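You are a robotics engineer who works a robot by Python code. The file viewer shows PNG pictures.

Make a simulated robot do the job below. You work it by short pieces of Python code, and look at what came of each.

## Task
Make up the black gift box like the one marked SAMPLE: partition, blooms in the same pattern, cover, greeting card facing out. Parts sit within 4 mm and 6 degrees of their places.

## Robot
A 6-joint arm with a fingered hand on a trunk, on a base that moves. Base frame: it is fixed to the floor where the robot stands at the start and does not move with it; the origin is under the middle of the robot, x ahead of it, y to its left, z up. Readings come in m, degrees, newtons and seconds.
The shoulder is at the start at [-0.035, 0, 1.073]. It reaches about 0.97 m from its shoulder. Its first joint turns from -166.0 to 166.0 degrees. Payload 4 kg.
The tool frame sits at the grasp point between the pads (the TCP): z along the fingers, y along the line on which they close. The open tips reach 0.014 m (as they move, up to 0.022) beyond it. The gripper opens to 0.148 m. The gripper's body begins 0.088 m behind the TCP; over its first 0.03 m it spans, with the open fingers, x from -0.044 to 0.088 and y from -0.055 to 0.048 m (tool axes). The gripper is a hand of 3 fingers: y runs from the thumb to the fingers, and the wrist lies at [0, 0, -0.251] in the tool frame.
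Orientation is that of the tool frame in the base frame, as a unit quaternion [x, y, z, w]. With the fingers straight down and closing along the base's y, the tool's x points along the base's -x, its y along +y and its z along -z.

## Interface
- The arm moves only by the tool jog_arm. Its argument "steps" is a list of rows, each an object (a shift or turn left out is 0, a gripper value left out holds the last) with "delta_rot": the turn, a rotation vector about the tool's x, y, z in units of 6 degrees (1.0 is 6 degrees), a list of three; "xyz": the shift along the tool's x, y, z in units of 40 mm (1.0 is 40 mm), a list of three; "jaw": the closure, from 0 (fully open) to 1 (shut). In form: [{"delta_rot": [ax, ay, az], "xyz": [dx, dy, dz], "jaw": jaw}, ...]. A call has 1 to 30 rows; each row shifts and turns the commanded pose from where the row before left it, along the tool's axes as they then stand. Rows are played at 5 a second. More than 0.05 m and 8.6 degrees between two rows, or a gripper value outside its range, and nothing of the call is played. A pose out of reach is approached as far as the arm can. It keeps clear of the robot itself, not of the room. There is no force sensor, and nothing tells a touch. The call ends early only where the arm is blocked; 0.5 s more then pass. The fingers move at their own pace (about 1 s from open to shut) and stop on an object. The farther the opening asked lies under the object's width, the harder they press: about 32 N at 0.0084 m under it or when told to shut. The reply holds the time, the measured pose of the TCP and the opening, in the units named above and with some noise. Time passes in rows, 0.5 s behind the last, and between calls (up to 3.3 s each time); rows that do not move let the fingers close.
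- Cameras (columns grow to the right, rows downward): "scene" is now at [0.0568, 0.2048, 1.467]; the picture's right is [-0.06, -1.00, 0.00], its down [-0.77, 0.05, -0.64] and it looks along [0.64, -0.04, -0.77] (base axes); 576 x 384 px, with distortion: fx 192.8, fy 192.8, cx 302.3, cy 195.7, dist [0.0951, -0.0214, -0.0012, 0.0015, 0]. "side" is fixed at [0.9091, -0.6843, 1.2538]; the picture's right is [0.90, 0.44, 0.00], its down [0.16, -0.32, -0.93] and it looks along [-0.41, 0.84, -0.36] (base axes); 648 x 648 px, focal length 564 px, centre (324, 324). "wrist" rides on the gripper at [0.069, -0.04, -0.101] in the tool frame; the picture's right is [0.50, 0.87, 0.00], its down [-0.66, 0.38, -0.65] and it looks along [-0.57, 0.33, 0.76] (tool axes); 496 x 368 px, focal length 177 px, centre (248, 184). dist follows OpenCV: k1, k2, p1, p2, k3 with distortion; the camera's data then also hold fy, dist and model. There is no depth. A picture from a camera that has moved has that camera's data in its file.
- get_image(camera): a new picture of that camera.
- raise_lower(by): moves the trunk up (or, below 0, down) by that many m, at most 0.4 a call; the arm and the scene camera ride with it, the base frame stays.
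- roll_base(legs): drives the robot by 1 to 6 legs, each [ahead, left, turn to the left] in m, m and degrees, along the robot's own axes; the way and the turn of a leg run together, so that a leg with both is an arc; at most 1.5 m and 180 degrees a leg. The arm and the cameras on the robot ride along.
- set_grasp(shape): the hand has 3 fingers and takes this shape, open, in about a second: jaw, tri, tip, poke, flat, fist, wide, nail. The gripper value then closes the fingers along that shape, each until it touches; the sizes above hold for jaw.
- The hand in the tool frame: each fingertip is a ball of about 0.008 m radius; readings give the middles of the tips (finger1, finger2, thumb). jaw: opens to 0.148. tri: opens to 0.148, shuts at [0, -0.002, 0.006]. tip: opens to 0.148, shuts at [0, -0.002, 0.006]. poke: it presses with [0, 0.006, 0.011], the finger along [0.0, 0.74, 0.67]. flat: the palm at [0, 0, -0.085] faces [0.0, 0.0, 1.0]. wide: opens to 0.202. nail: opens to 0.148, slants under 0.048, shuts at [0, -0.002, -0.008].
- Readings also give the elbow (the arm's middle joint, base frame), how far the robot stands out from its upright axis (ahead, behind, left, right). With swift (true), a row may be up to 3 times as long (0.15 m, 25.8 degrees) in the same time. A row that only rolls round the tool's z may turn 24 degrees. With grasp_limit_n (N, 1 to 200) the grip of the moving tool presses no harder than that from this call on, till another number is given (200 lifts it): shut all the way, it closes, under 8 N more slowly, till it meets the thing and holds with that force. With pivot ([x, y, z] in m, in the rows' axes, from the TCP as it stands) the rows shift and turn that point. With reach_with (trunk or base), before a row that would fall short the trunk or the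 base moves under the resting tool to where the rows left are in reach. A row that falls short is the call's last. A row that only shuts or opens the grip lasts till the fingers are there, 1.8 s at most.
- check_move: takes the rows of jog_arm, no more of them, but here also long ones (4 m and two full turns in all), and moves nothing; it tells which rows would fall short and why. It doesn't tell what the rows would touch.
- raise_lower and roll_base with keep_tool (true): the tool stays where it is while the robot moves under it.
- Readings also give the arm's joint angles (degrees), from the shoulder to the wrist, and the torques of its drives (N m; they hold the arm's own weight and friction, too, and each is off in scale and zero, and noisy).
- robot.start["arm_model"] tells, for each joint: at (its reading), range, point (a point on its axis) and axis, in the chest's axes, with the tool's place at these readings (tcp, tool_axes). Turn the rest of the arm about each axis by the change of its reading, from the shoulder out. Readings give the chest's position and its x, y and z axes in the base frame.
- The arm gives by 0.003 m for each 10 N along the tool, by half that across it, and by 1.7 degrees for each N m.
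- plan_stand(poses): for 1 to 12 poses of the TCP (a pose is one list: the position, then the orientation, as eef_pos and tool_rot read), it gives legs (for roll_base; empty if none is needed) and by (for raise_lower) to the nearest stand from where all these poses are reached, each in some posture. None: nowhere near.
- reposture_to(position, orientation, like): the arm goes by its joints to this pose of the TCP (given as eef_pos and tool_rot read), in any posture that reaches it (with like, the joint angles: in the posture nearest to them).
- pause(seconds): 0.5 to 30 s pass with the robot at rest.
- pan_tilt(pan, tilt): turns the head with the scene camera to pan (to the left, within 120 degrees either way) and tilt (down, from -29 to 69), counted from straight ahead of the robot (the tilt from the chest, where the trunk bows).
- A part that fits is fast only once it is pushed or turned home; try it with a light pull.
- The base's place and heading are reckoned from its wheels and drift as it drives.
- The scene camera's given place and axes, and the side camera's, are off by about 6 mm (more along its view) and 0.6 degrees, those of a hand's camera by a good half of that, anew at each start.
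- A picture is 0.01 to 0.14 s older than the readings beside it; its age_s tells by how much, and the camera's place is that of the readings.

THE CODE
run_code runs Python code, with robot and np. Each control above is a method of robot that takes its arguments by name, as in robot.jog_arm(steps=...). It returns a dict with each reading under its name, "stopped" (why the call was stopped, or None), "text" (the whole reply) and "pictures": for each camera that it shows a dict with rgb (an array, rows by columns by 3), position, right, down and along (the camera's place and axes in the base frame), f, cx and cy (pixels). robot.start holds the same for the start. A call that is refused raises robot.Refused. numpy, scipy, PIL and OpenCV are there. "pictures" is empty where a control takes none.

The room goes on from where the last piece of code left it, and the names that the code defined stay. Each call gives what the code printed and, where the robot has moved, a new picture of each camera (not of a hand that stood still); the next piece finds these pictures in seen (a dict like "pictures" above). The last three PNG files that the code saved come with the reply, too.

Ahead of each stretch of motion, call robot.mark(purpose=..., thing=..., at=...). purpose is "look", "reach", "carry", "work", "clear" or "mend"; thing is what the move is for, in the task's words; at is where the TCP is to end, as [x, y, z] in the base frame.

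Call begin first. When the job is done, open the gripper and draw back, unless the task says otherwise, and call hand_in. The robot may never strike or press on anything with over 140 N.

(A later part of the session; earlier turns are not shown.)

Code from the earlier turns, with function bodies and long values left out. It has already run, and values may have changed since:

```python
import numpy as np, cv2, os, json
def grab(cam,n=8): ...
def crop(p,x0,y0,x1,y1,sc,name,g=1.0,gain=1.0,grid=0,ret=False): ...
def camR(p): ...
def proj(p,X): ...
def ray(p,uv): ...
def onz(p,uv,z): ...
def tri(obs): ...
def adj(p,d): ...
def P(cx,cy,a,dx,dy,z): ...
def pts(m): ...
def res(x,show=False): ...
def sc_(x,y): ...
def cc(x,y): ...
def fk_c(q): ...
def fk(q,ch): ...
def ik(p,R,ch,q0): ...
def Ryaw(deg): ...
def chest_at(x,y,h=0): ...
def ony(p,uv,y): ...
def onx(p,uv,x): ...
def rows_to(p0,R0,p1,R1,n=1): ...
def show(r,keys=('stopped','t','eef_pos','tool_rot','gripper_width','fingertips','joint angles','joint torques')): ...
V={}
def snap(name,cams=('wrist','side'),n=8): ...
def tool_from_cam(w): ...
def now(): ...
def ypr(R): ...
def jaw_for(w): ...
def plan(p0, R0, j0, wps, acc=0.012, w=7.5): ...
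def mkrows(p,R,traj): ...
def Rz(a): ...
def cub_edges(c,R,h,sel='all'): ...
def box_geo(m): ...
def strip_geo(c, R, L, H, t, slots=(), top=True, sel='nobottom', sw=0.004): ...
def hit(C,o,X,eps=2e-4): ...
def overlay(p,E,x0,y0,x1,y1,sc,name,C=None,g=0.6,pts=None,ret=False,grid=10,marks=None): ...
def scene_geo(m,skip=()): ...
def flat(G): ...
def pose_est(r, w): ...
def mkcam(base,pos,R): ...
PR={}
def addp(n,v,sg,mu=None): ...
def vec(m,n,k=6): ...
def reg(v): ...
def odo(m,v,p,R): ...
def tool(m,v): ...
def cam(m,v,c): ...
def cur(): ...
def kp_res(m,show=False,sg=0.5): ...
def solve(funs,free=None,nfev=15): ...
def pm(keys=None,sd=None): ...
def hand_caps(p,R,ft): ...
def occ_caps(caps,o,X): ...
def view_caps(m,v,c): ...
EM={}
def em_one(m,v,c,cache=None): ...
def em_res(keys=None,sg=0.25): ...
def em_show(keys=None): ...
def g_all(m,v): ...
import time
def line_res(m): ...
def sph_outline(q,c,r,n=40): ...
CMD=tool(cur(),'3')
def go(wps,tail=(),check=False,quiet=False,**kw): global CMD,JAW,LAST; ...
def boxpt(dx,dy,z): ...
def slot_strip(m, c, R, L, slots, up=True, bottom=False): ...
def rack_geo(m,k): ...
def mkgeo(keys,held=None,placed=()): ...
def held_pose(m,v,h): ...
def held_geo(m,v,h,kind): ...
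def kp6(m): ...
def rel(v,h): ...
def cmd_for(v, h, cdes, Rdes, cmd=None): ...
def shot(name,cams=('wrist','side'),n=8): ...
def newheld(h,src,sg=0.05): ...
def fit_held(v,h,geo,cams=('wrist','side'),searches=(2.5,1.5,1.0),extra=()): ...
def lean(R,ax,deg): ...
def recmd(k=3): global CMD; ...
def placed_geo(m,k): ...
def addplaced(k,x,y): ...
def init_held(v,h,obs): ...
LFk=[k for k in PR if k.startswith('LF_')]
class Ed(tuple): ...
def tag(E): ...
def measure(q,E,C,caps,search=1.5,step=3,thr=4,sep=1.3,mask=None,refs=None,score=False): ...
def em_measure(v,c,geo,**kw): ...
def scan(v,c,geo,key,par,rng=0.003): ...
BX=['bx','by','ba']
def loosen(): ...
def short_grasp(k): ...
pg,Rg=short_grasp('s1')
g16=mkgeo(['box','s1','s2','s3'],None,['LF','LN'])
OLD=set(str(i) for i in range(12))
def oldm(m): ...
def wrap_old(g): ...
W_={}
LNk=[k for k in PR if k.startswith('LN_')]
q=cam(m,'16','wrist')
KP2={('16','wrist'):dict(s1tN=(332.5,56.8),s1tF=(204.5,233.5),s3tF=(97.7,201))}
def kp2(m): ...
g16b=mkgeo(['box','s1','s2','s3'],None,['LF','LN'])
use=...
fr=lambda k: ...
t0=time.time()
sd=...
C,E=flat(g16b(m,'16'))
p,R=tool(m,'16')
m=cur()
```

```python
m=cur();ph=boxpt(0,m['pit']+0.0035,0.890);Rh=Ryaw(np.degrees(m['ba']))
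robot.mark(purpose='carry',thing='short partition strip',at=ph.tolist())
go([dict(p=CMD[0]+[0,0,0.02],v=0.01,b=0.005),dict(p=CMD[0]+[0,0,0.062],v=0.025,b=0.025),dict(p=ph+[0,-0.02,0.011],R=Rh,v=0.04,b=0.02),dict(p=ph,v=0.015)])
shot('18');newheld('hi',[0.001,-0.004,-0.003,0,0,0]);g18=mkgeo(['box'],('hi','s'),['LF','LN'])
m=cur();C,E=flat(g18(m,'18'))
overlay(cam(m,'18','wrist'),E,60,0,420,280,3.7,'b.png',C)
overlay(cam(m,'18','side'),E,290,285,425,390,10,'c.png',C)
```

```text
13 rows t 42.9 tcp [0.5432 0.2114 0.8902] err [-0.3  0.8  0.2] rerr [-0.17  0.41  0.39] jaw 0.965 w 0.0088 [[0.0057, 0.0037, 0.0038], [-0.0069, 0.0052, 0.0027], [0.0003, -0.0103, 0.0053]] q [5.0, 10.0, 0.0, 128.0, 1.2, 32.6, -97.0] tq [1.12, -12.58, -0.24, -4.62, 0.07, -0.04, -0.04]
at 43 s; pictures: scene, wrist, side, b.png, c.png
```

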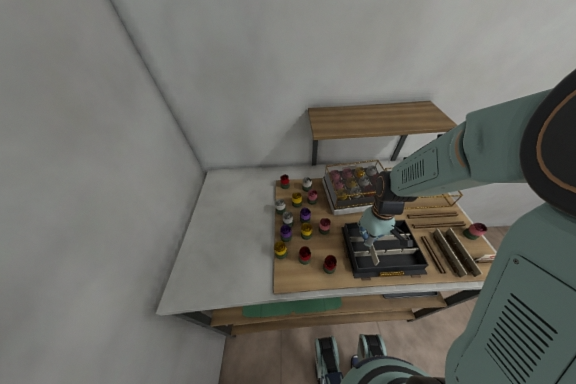

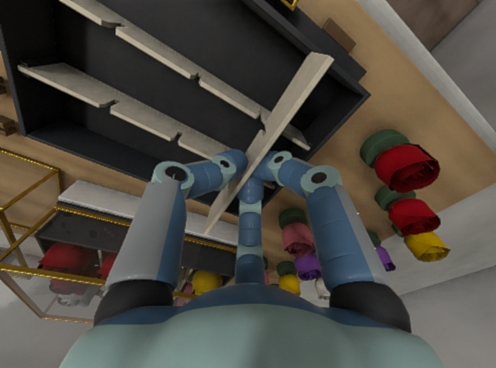

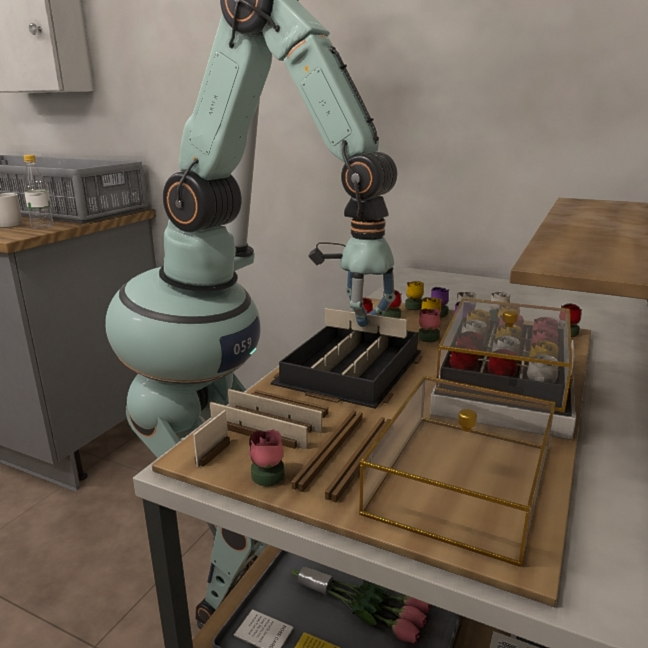

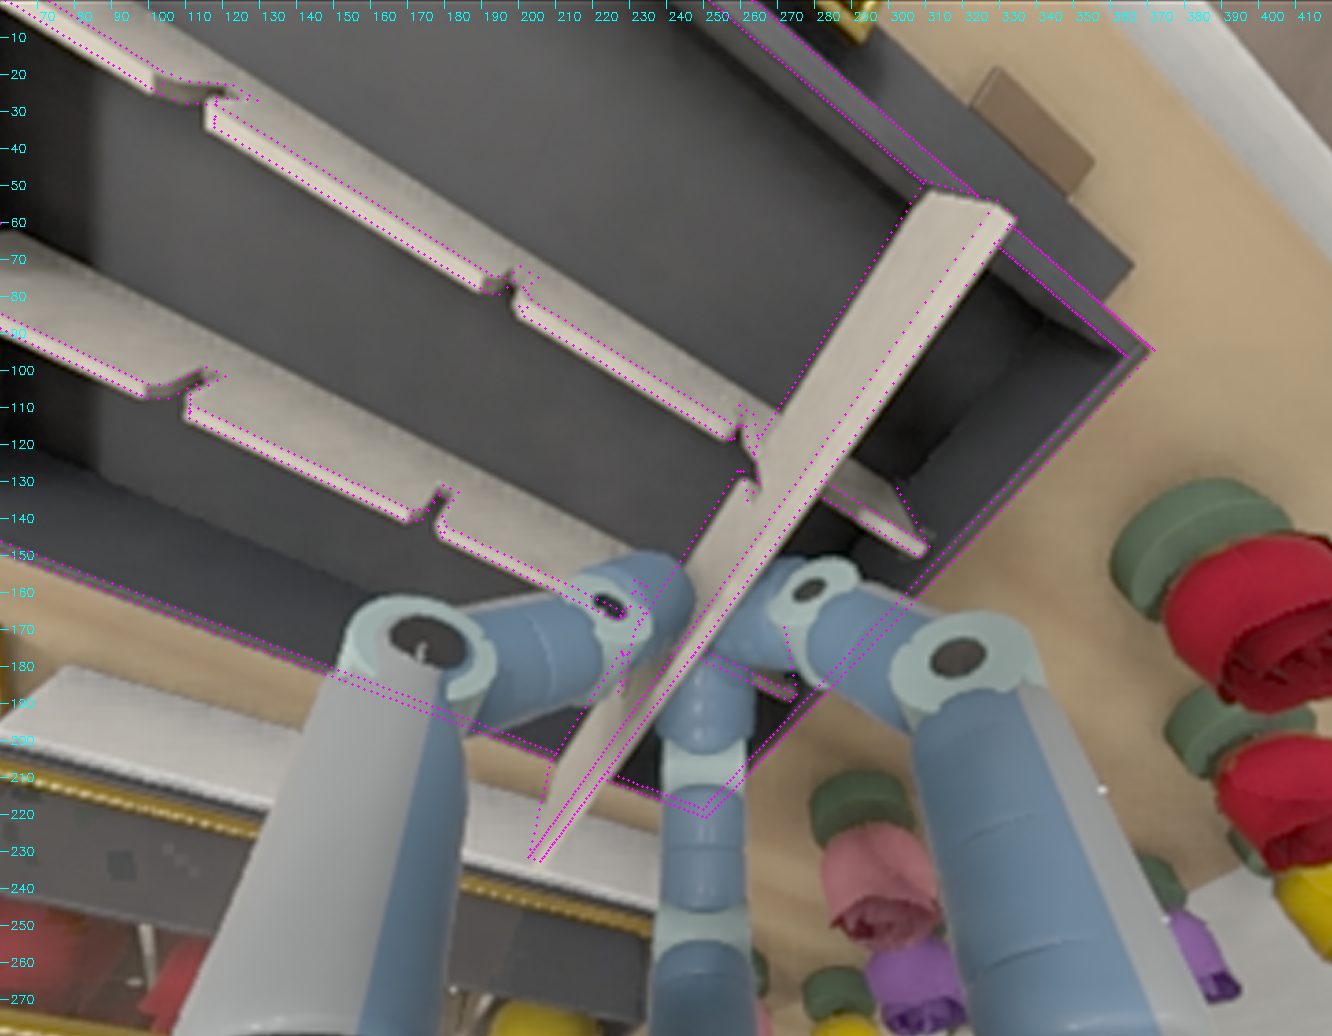

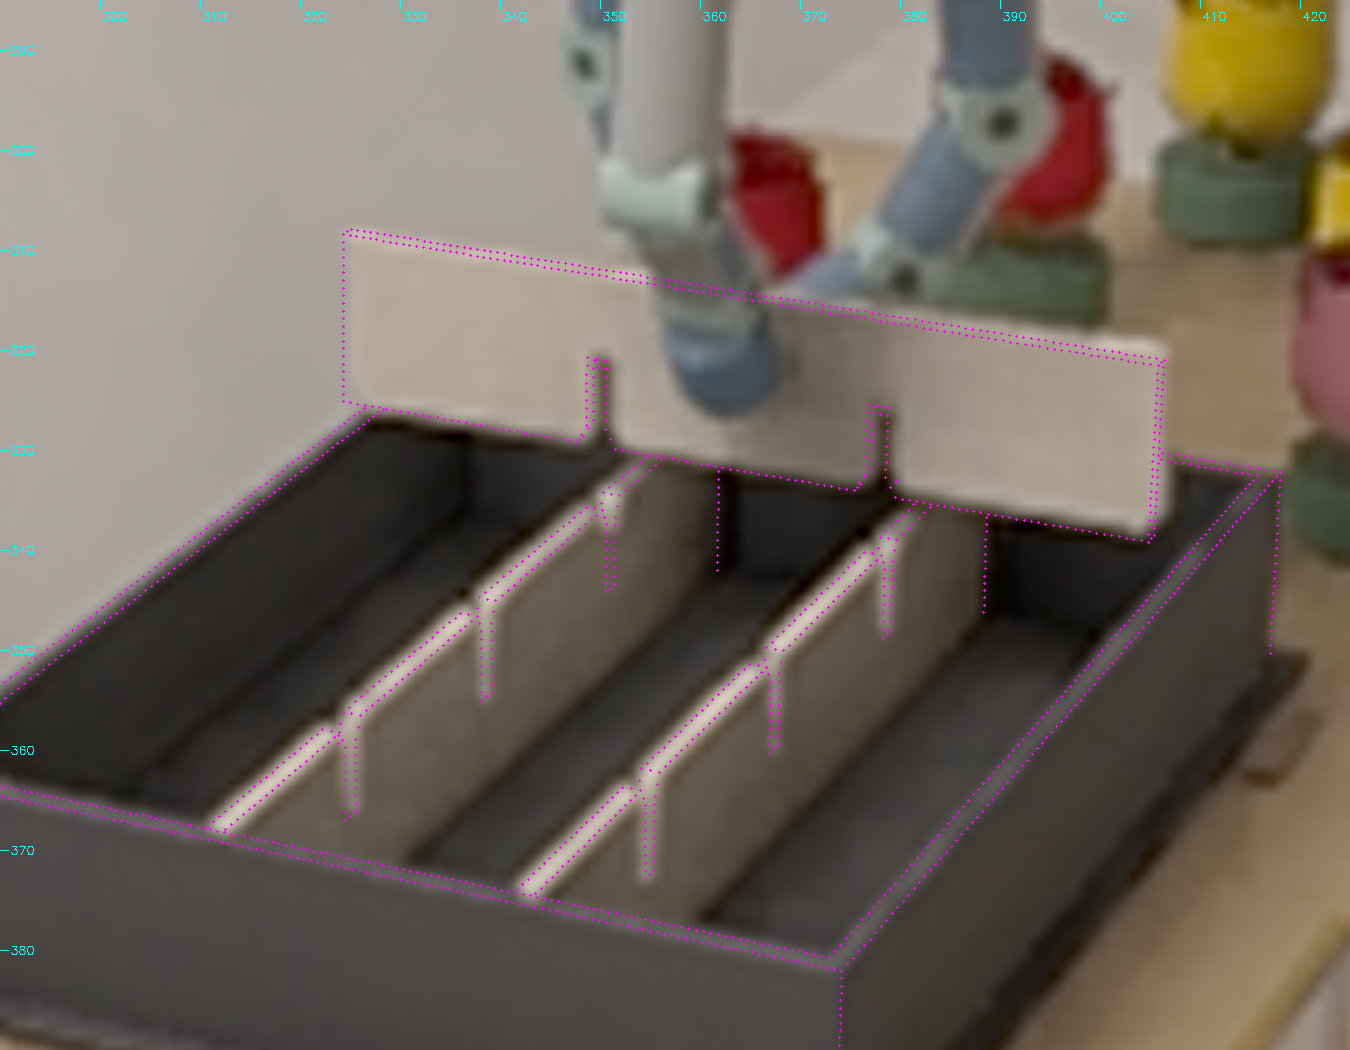

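```python
loosen()
for k in('LF','LN'): PR[k+'_z'][1]=0.8488;PR[k+'_z'][2]=0.001;PR[k+'_r'][2]=0.02
EX=LFk+LNk+BX
c,R=fit_held('18','hi',g18,extra=EX,searches=(2.5,1.5))
scan('18','wrist',g18,'held','hi0');scan('18','wrist',g18,'pLF','LF_y');scan('18','wrist',g18,'pLN','LN_y')
c,R=fit_held('18','hi',g18,extra=EX,searches=(1.2,1.0));pm(EX)
m=cur();C,E=flat(g18(m,'18'))
overlay(cam(m,'18','wrist'),E,60,0,420,280,3.7,'b.png',C)
overlay(cam(m,'18','side'),E,290,285,425,390,10,'c.png',C)
```

```text
18 wrist 1123 mad 0.14 rms 0.22 | 18 side 204 mad 0.19 rms 0.24 | 
in hand [ 0.0007 -0.0032 -0.0035 -0.0201 -0.0149 -0.0049] sd [0.1 0.1 0.2 2.4 2.6 1. ] dv [ 0.1  0.5 -0.5  0.1  0.6  0.2]
top mid in box [-0.0008  0.0568  0.8932] euler [  -0.9864    0.4067 -179.3234]
scan hi0 0.0 [0.23 0.22 0.22 0.24 0.28 0.35 0.53 0.91 0.95 0.56 0.34 0.28 0.24 0.22 0.24 0.28]
scan LF_y 0.0 [0.38 0.36 0.35 0.36 0.45 0.62 0.84 0.99 0.98 0.84 0.65 0.51 0.45 0.45 0.5  0.57]
scan LN_y 0.0 [0.5  0.48 0.47 0.49 0.56 0.67 0.84 0.98 0.97 0.81 0.61 0.47 0.37 0.31 0.28 0.31]
18 wrist 1121 mad 0.14 rms 0.20 | 18 side 205 mad 0.18 rms 0.24 | 
in hand [ 0.0007 -0.0032 -0.0035 -0.0203 -0.015  -0.0047] sd [0.1 0.1 0.2 2.4 2.7 1. ] dv [ 0.1  0.4 -0.5  0.2  0.6  0.3]
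top mid in box [-0.0008  0.0568  0.8932] euler [  -1.003     0.4114 -179.3295]
LF_x=0.0271 LF_y=-0.0000 LF_z=0.8492 LF_w=-0.0003 LF_r=-0.0164 LF_p=-0.0014 LN_x=-0.0275 LN_y=-0.0007 LN_z=0.8488 LN_w=-0.0026 LN_r=-0.0150 LN_p=0.0036 bx=0.5439 by=0.1518 ba=0.3762
at 43 s; pictures: b.png, c.png
```

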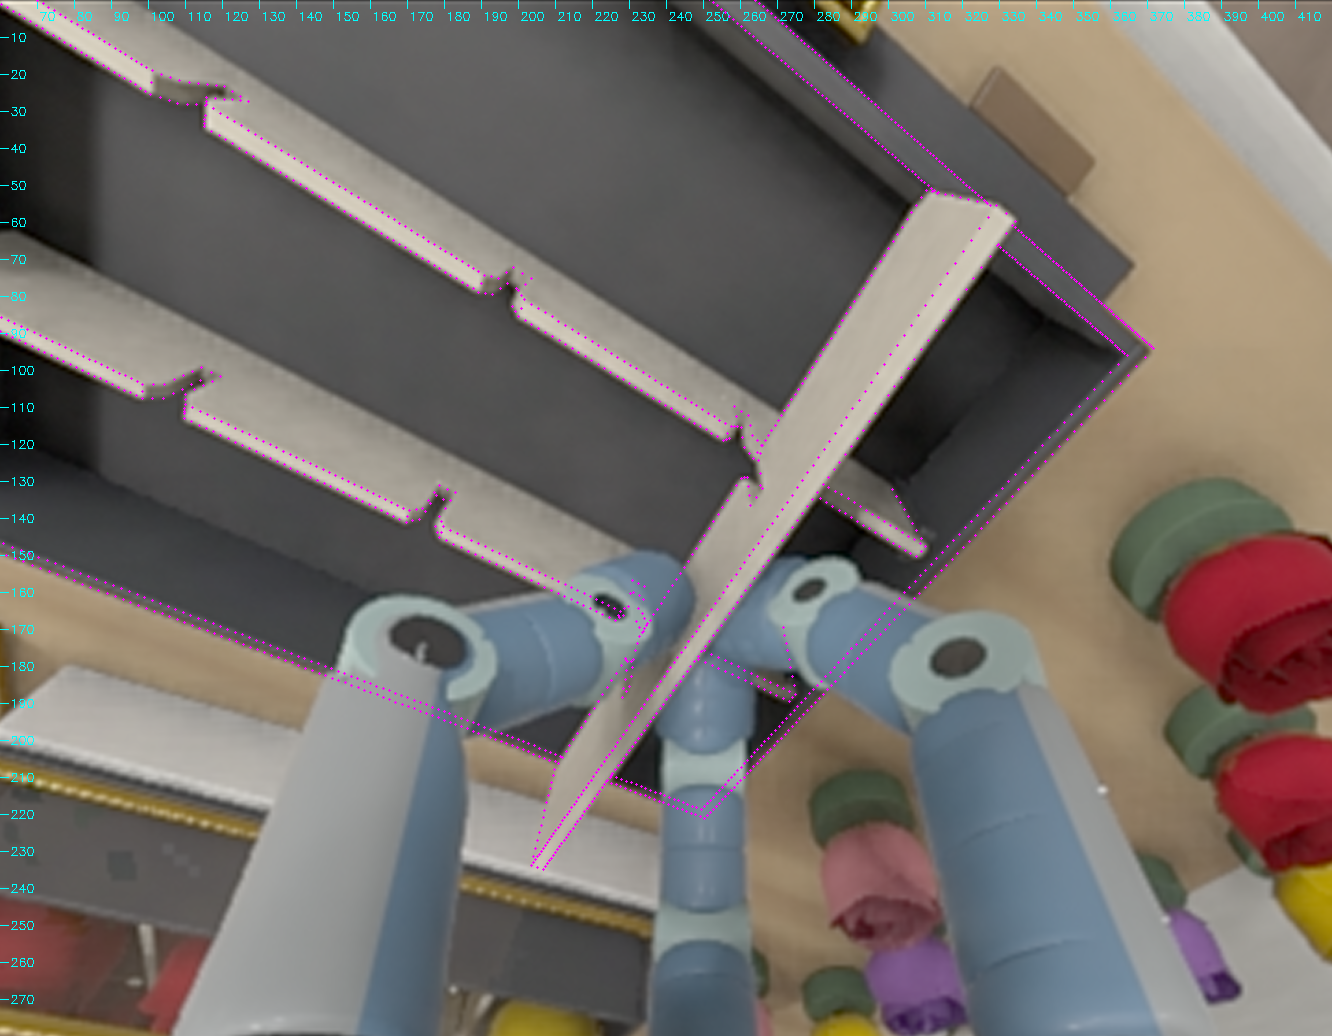

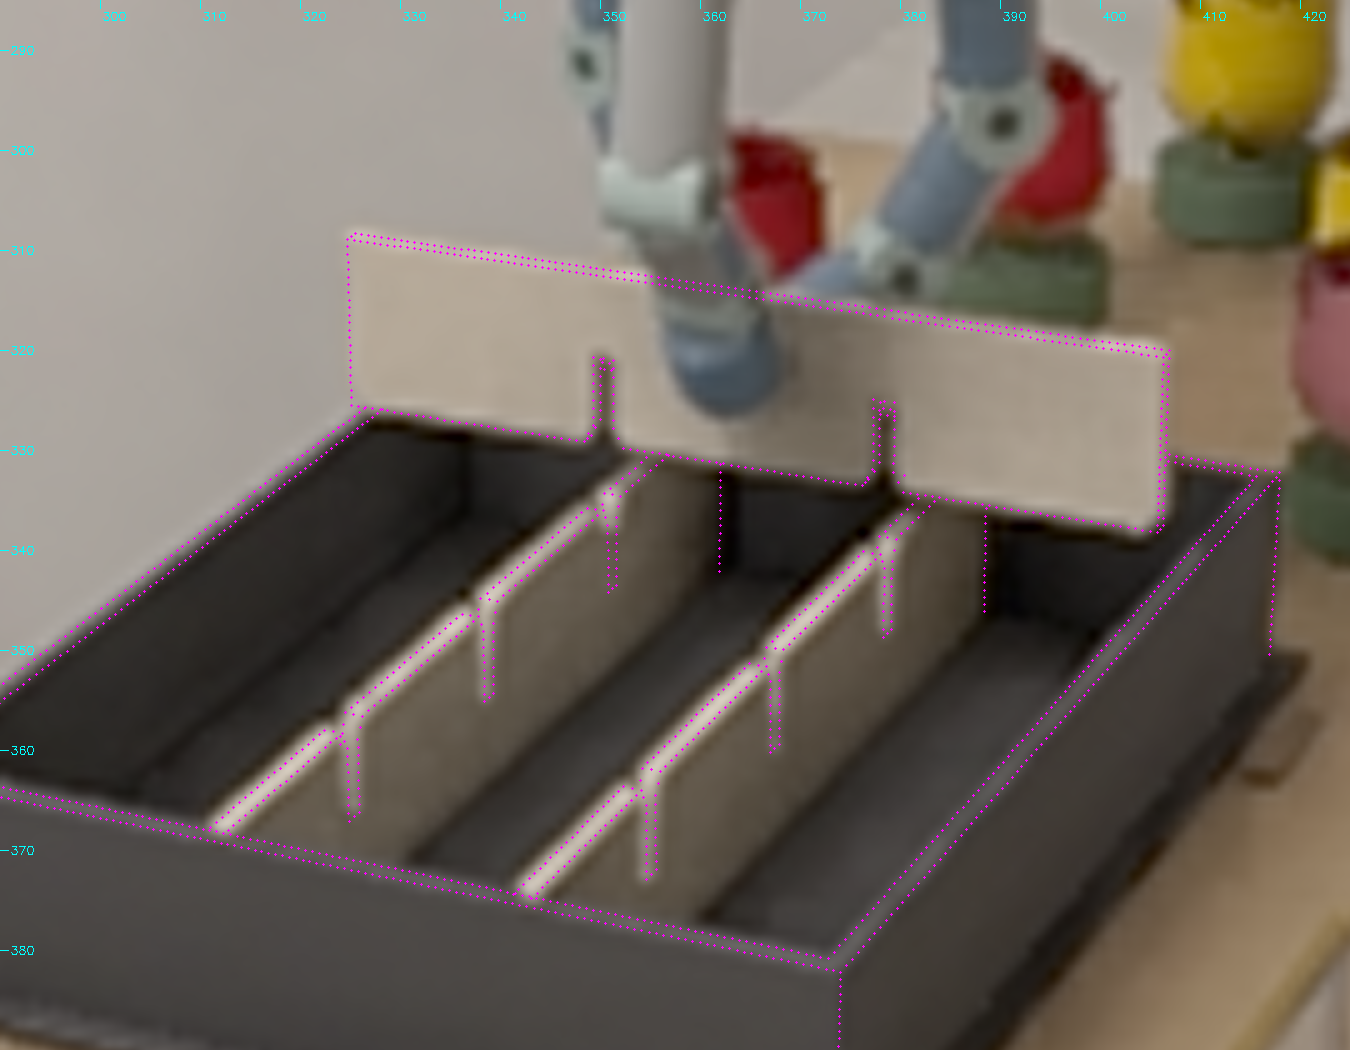

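```python
def short_target(j,z):
    m=cur();y=j*m['pit']+(m['LF_y']+m['LN_y'])/2;yaw=0.7*(m['LF_y']-m['LN_y'])/m['pit']
    x=0.5*((m['LF_x']+m['LN_x'])/2-j*m['pit']*(m['LF_w']+m['LN_w'])/2)
    return [x,y,z],Rz(np.pi+yaw)
p1,R1=cmd_for('18','hi',*short_target(1,0.889));p2=p1+[0,0,-0.0205]
robot.mark(purpose='carry',thing='short partition strip',at=(p1+[0,0,-0.03]).tolist())
go([dict(p=p1,R=R1,v=0.003,b=0.001),dict(p=p2,v=0.006)])
shot('19');newheld('hj',vec(cur(),'hi'));g19=mkgeo(['box'],('hj','s'),['LF','LN']);loosen()
c,R=fit_held('19','hj',g19,extra=EX);pm(EX);print(short_target(1,0)[0])
m=cur();C,E=flat(g19(m,'19'))
overlay(cam(m,'19','wrist'),E,160,20,380,260,5,'b.png',C)
crop(V['19']['side'],310,300,425,370,11,'c.png',g=0.6,grid=10)
```

```text
6 rows t 44.6 tcp [0.5435 0.2091 0.8652] err [-0.7  0.7 -0.1] rerr [-0.12 -0.    0.13] jaw 0.965 w 0.0086 [[0.0057, 0.0037, 0.0038], [-0.0066, 0.0049, 0.0041], [0.0003, -0.0103, 0.0053]] q [4.8, 13.4, 0.0, 128.6, -0.8, 28.6, -94.6] tq [0.36, -13.16, -0.1, -3.7, 0.04, -0.08, 0.03]
19 wrist 1155 mad 0.15 rms 0.22 | 19 side 177 mad 0.18 rms 0.26 | 
in hand [ 0.0007 -0.0032 -0.0035 -0.0194 -0.0146 -0.0012] sd [0.1 0.1 0.2 2.3 2.4 0.9] dv [ 0.  -0.1 -0.1 -0.   1.6 -0.4]
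top mid in box [-0.0005  0.0536  0.8687] euler [  0.0206   0.3444 179.9827]
LF_x=0.0272 LF_y=0.0001 LF_z=0.8489 LF_w=-0.0019 LF_r=-0.0208 LF_p=0.0006 LN_x=-0.0275 LN_y=-0.0007 LN_z=0.8485 LN_w=-0.0027 LN_r=-0.0120 LN_p=0.0046 bx=0.5437 by=0.1523 ba=0.3699
[np.float64(5.293543690677581e-06), np.float64(0.05463580645403712), 0]
at 45 s; pictures: scene, wrist, side, b.png, c.png
```

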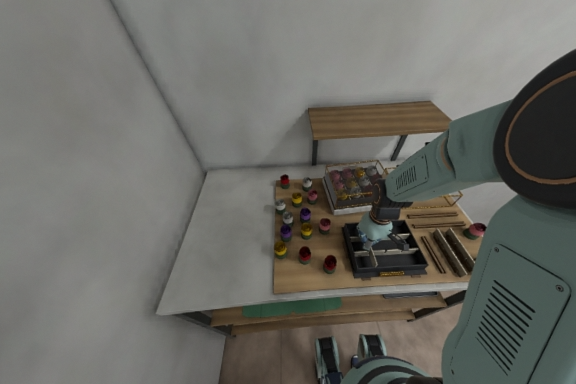

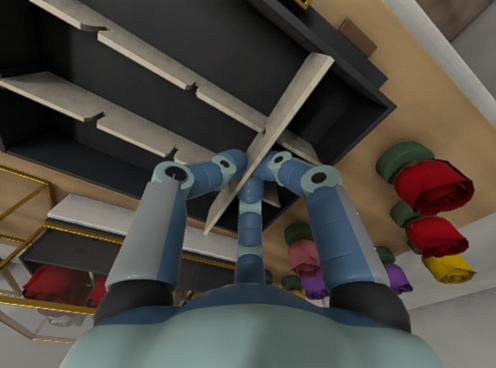

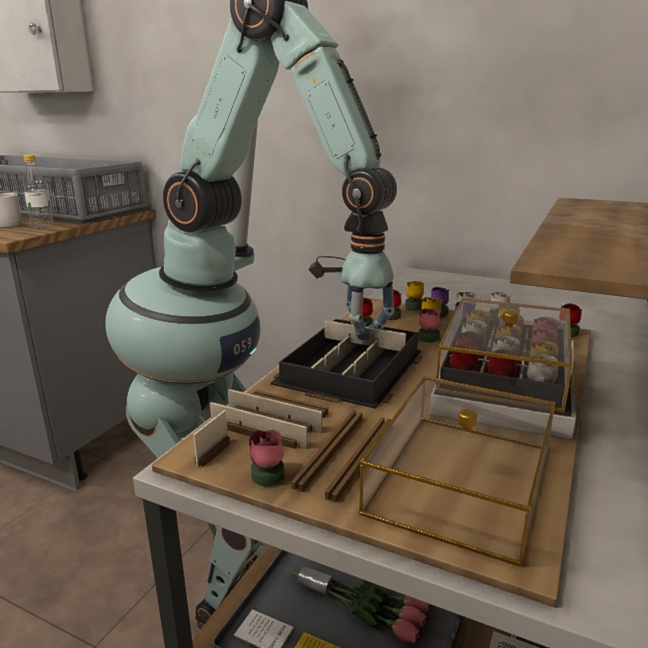

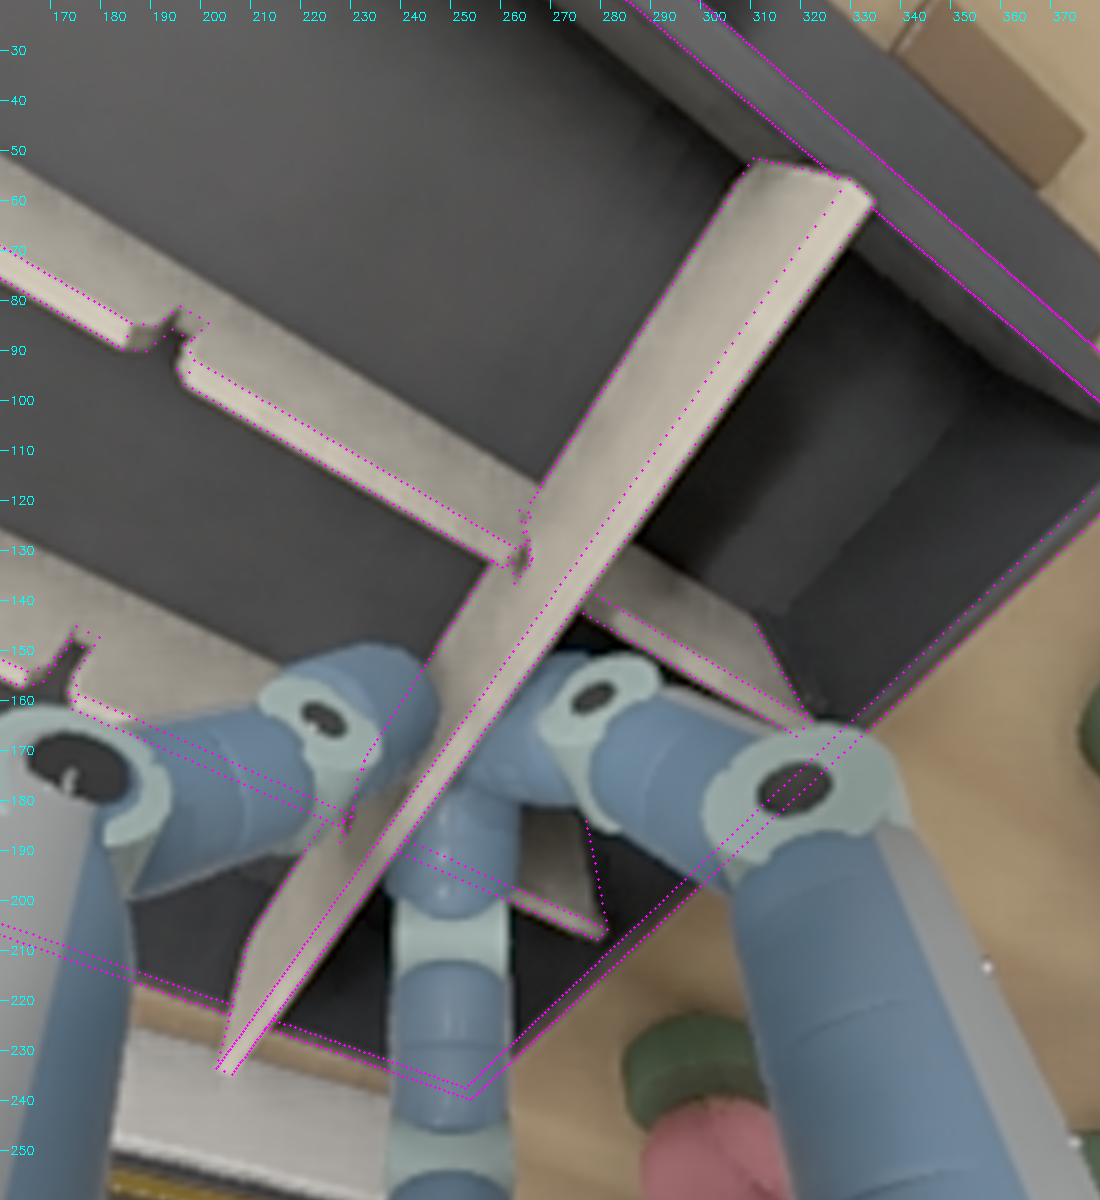

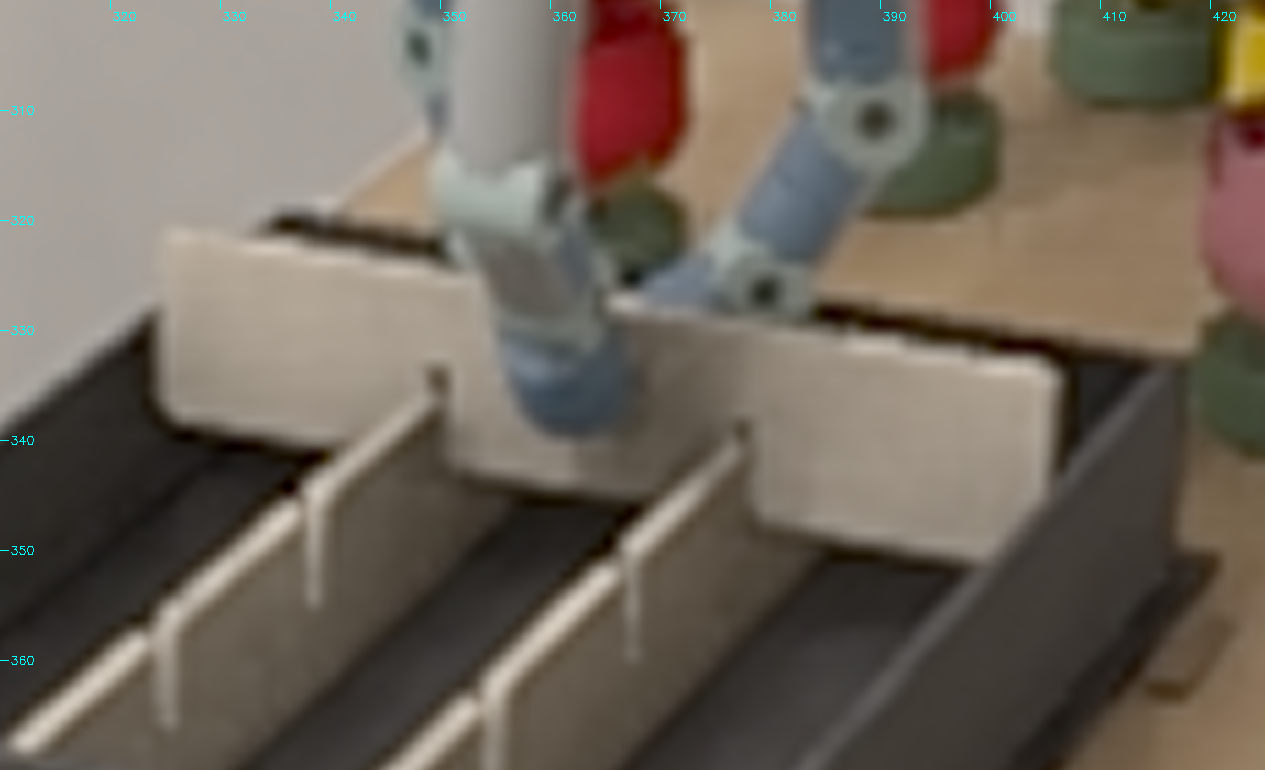

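```python
p1,R1=cmd_for('19','hj',*short_target(1,0.8675));p2=p1+[0,0,-0.0095]
robot.mark(purpose='carry',thing='short partition strip',at=p2.tolist())
go([dict(p=p1,R=R1,v=0.002,b=0.0005),dict(p=p2,v=0.004)])
shot('20');newheld('hk',vec(cur(),'hj'));g20=mkgeo(['box'],('hk','s'),['LF','LN']);loosen()
c,R=fit_held('20','hk',g20,extra=EX);pm(EX);print(short_target(1,0)[0])
m=cur();C,E=flat(g20(m,'20'))
overlay(cam(m,'20','wrist'),E,160,20,380,260,5,'b.png',C)
crop(V['20']['side'],310,300,425,370,11,'c.png',g=0.6,grid=10)
```

```text
4 rows t 45.8 tcp [0.5432 0.2096 0.8533] err [-1.5  0.2 -1.3] rerr [-0.13  0.26  0.03] jaw 0.965 w 0.0086 [[0.0057, 0.0037, 0.0038], [-0.0066, 0.0049, 0.0041], [0.0003, -0.0103, 0.0053]] q [4.6, 15.3, 0.0, 128.4, -0.9, 27.5, -94.9] tq [0.63, -13.72, 0.29, -4.25, 0.06, -0.08, 0.02]
20 wrist 1157 mad 0.14 rms 0.23 | 20 side 177 mad 0.18 rms 0.28 | 
in hand [ 0.0008 -0.0032 -0.0036 -0.0211 -0.0164 -0.0006] sd [0.1 0.1 0.2 2.3 2.7 1. ] dv [ 0.3  0.3  0.6 -0.1  1.7 -0.2]
top mid in box [-0.0006  0.0545  0.8576] euler [  -0.091    -0.1605 -179.5113]
LF_x=0.0272 LF_y=0.0002 LF_z=0.8489 LF_w=-0.0025 LF_r=-0.0145 LF_p=0.0021 LN_x=-0.0274 LN_y=-0.0008 LN_z=0.8485 LN_w=-0.0015 LN_r=-0.0073 LN_p=0.0047 bx=0.5438 by=0.1523 ba=0.3401
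[np.float64(7.229700421191981e-06), np.float64(0.054680210629824734), 0]
at 46 s; pictures: scene, wrist, side, b.png, c.png
```

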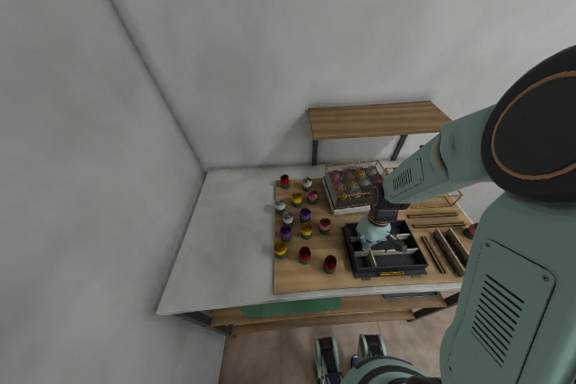

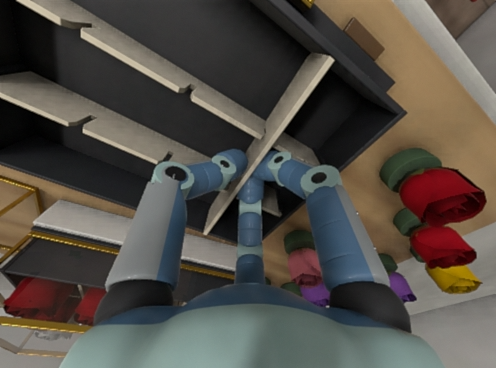

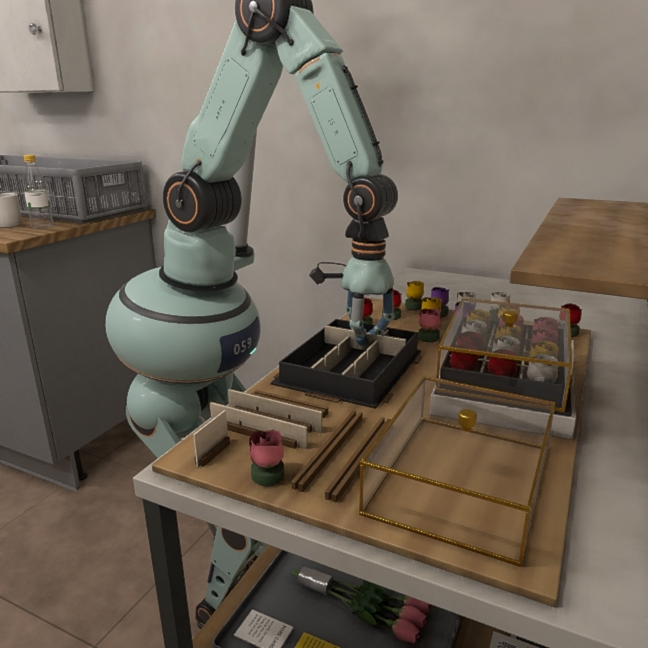

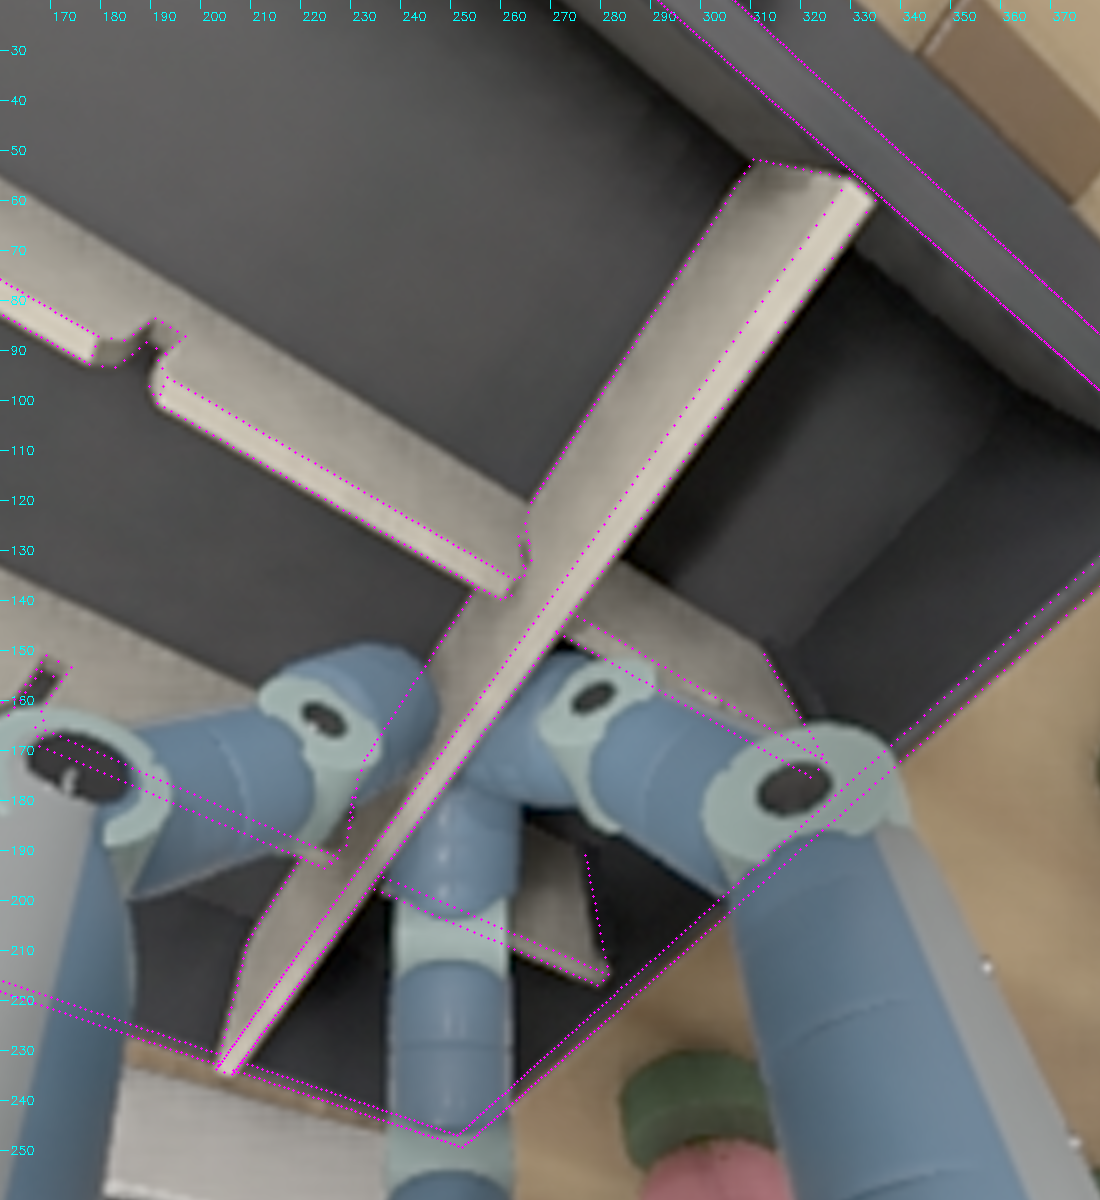

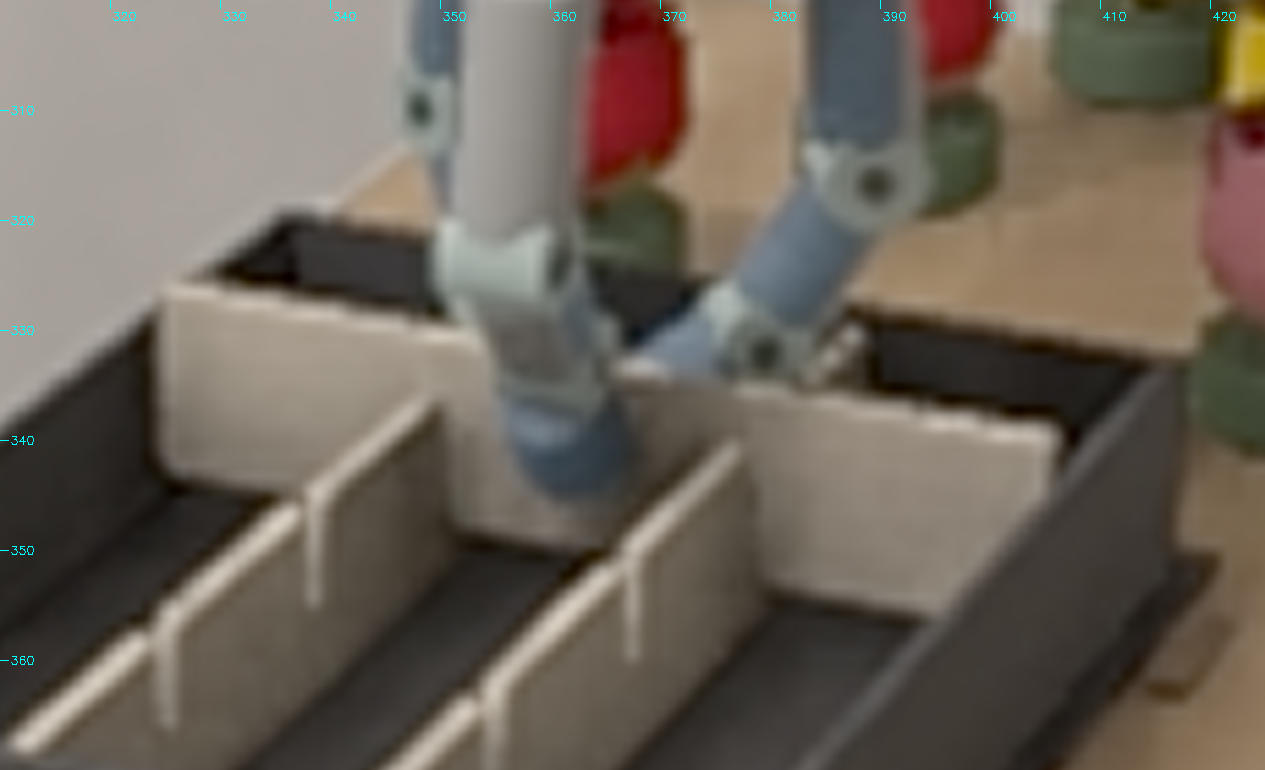

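```python
m=cur();addplaced('SL',0,m['pit']-0.0003)
robot.mark(purpose='clear',thing='short partition strip',at=(CMD[0]+[0,0,0.02]).tolist())
go([],tail=[0.905])
go([dict(p=CMD[0]+[0,0,0.006],jaw=0.89,v=0.005,b=0.001),dict(p=CMD[0]+[0,0,0.022],jaw=0.83,v=0.012)])
shot('21');g21=mkgeo(['box'],None,['LF','LN','SL'])
m=cur();C,E=flat(g21(m,'21'))
overlay(cam(m,'21','wrist'),E,160,20,380,260,5,'b.png',C)
overlay(cam(m,'21','side'),E,310,300,425,370,11,'c.png',C)
```

```text
1 rows t 46.5 tcp [0.5433 0.2096 0.8534] err [-1.4  0.2 -1.2] rerr [-0.13  0.25  0.03] jaw 0.905 w 0.0126 [[0.0081, 0.0058, 0.0039], [-0.0088, 0.0069, 0.0042], [-0.0003, -0.0132, 0.0051]] q [4.6, 15.3, 0.0, 128.4, -0.9, 27.5, -94.9] tq [0.92, -13.61, -0.09, -3.81, 0.02, 0.06, 0.01]
4 rows t 47.8 tcp [0.5429 0.2091 0.8763] err [-1.8 -0.3 -0.3] rerr [-0.15  0.13  0.02] jaw 0.83 w 0.0257 [[0.0166, 0.0107, 0.0045], [-0.0163, 0.009, 0.0061], [0.0001, -0.0196, 0.0068]] q [4.8, 12.1, 0.0, 128.1, -0.7, 30.9, -95.2] tq [0.95, -13.36, 0.17, -4.79, 0.08, 0.14, -0.05]
at 48 s; pictures: scene, wrist, side, b.png, c.png
```

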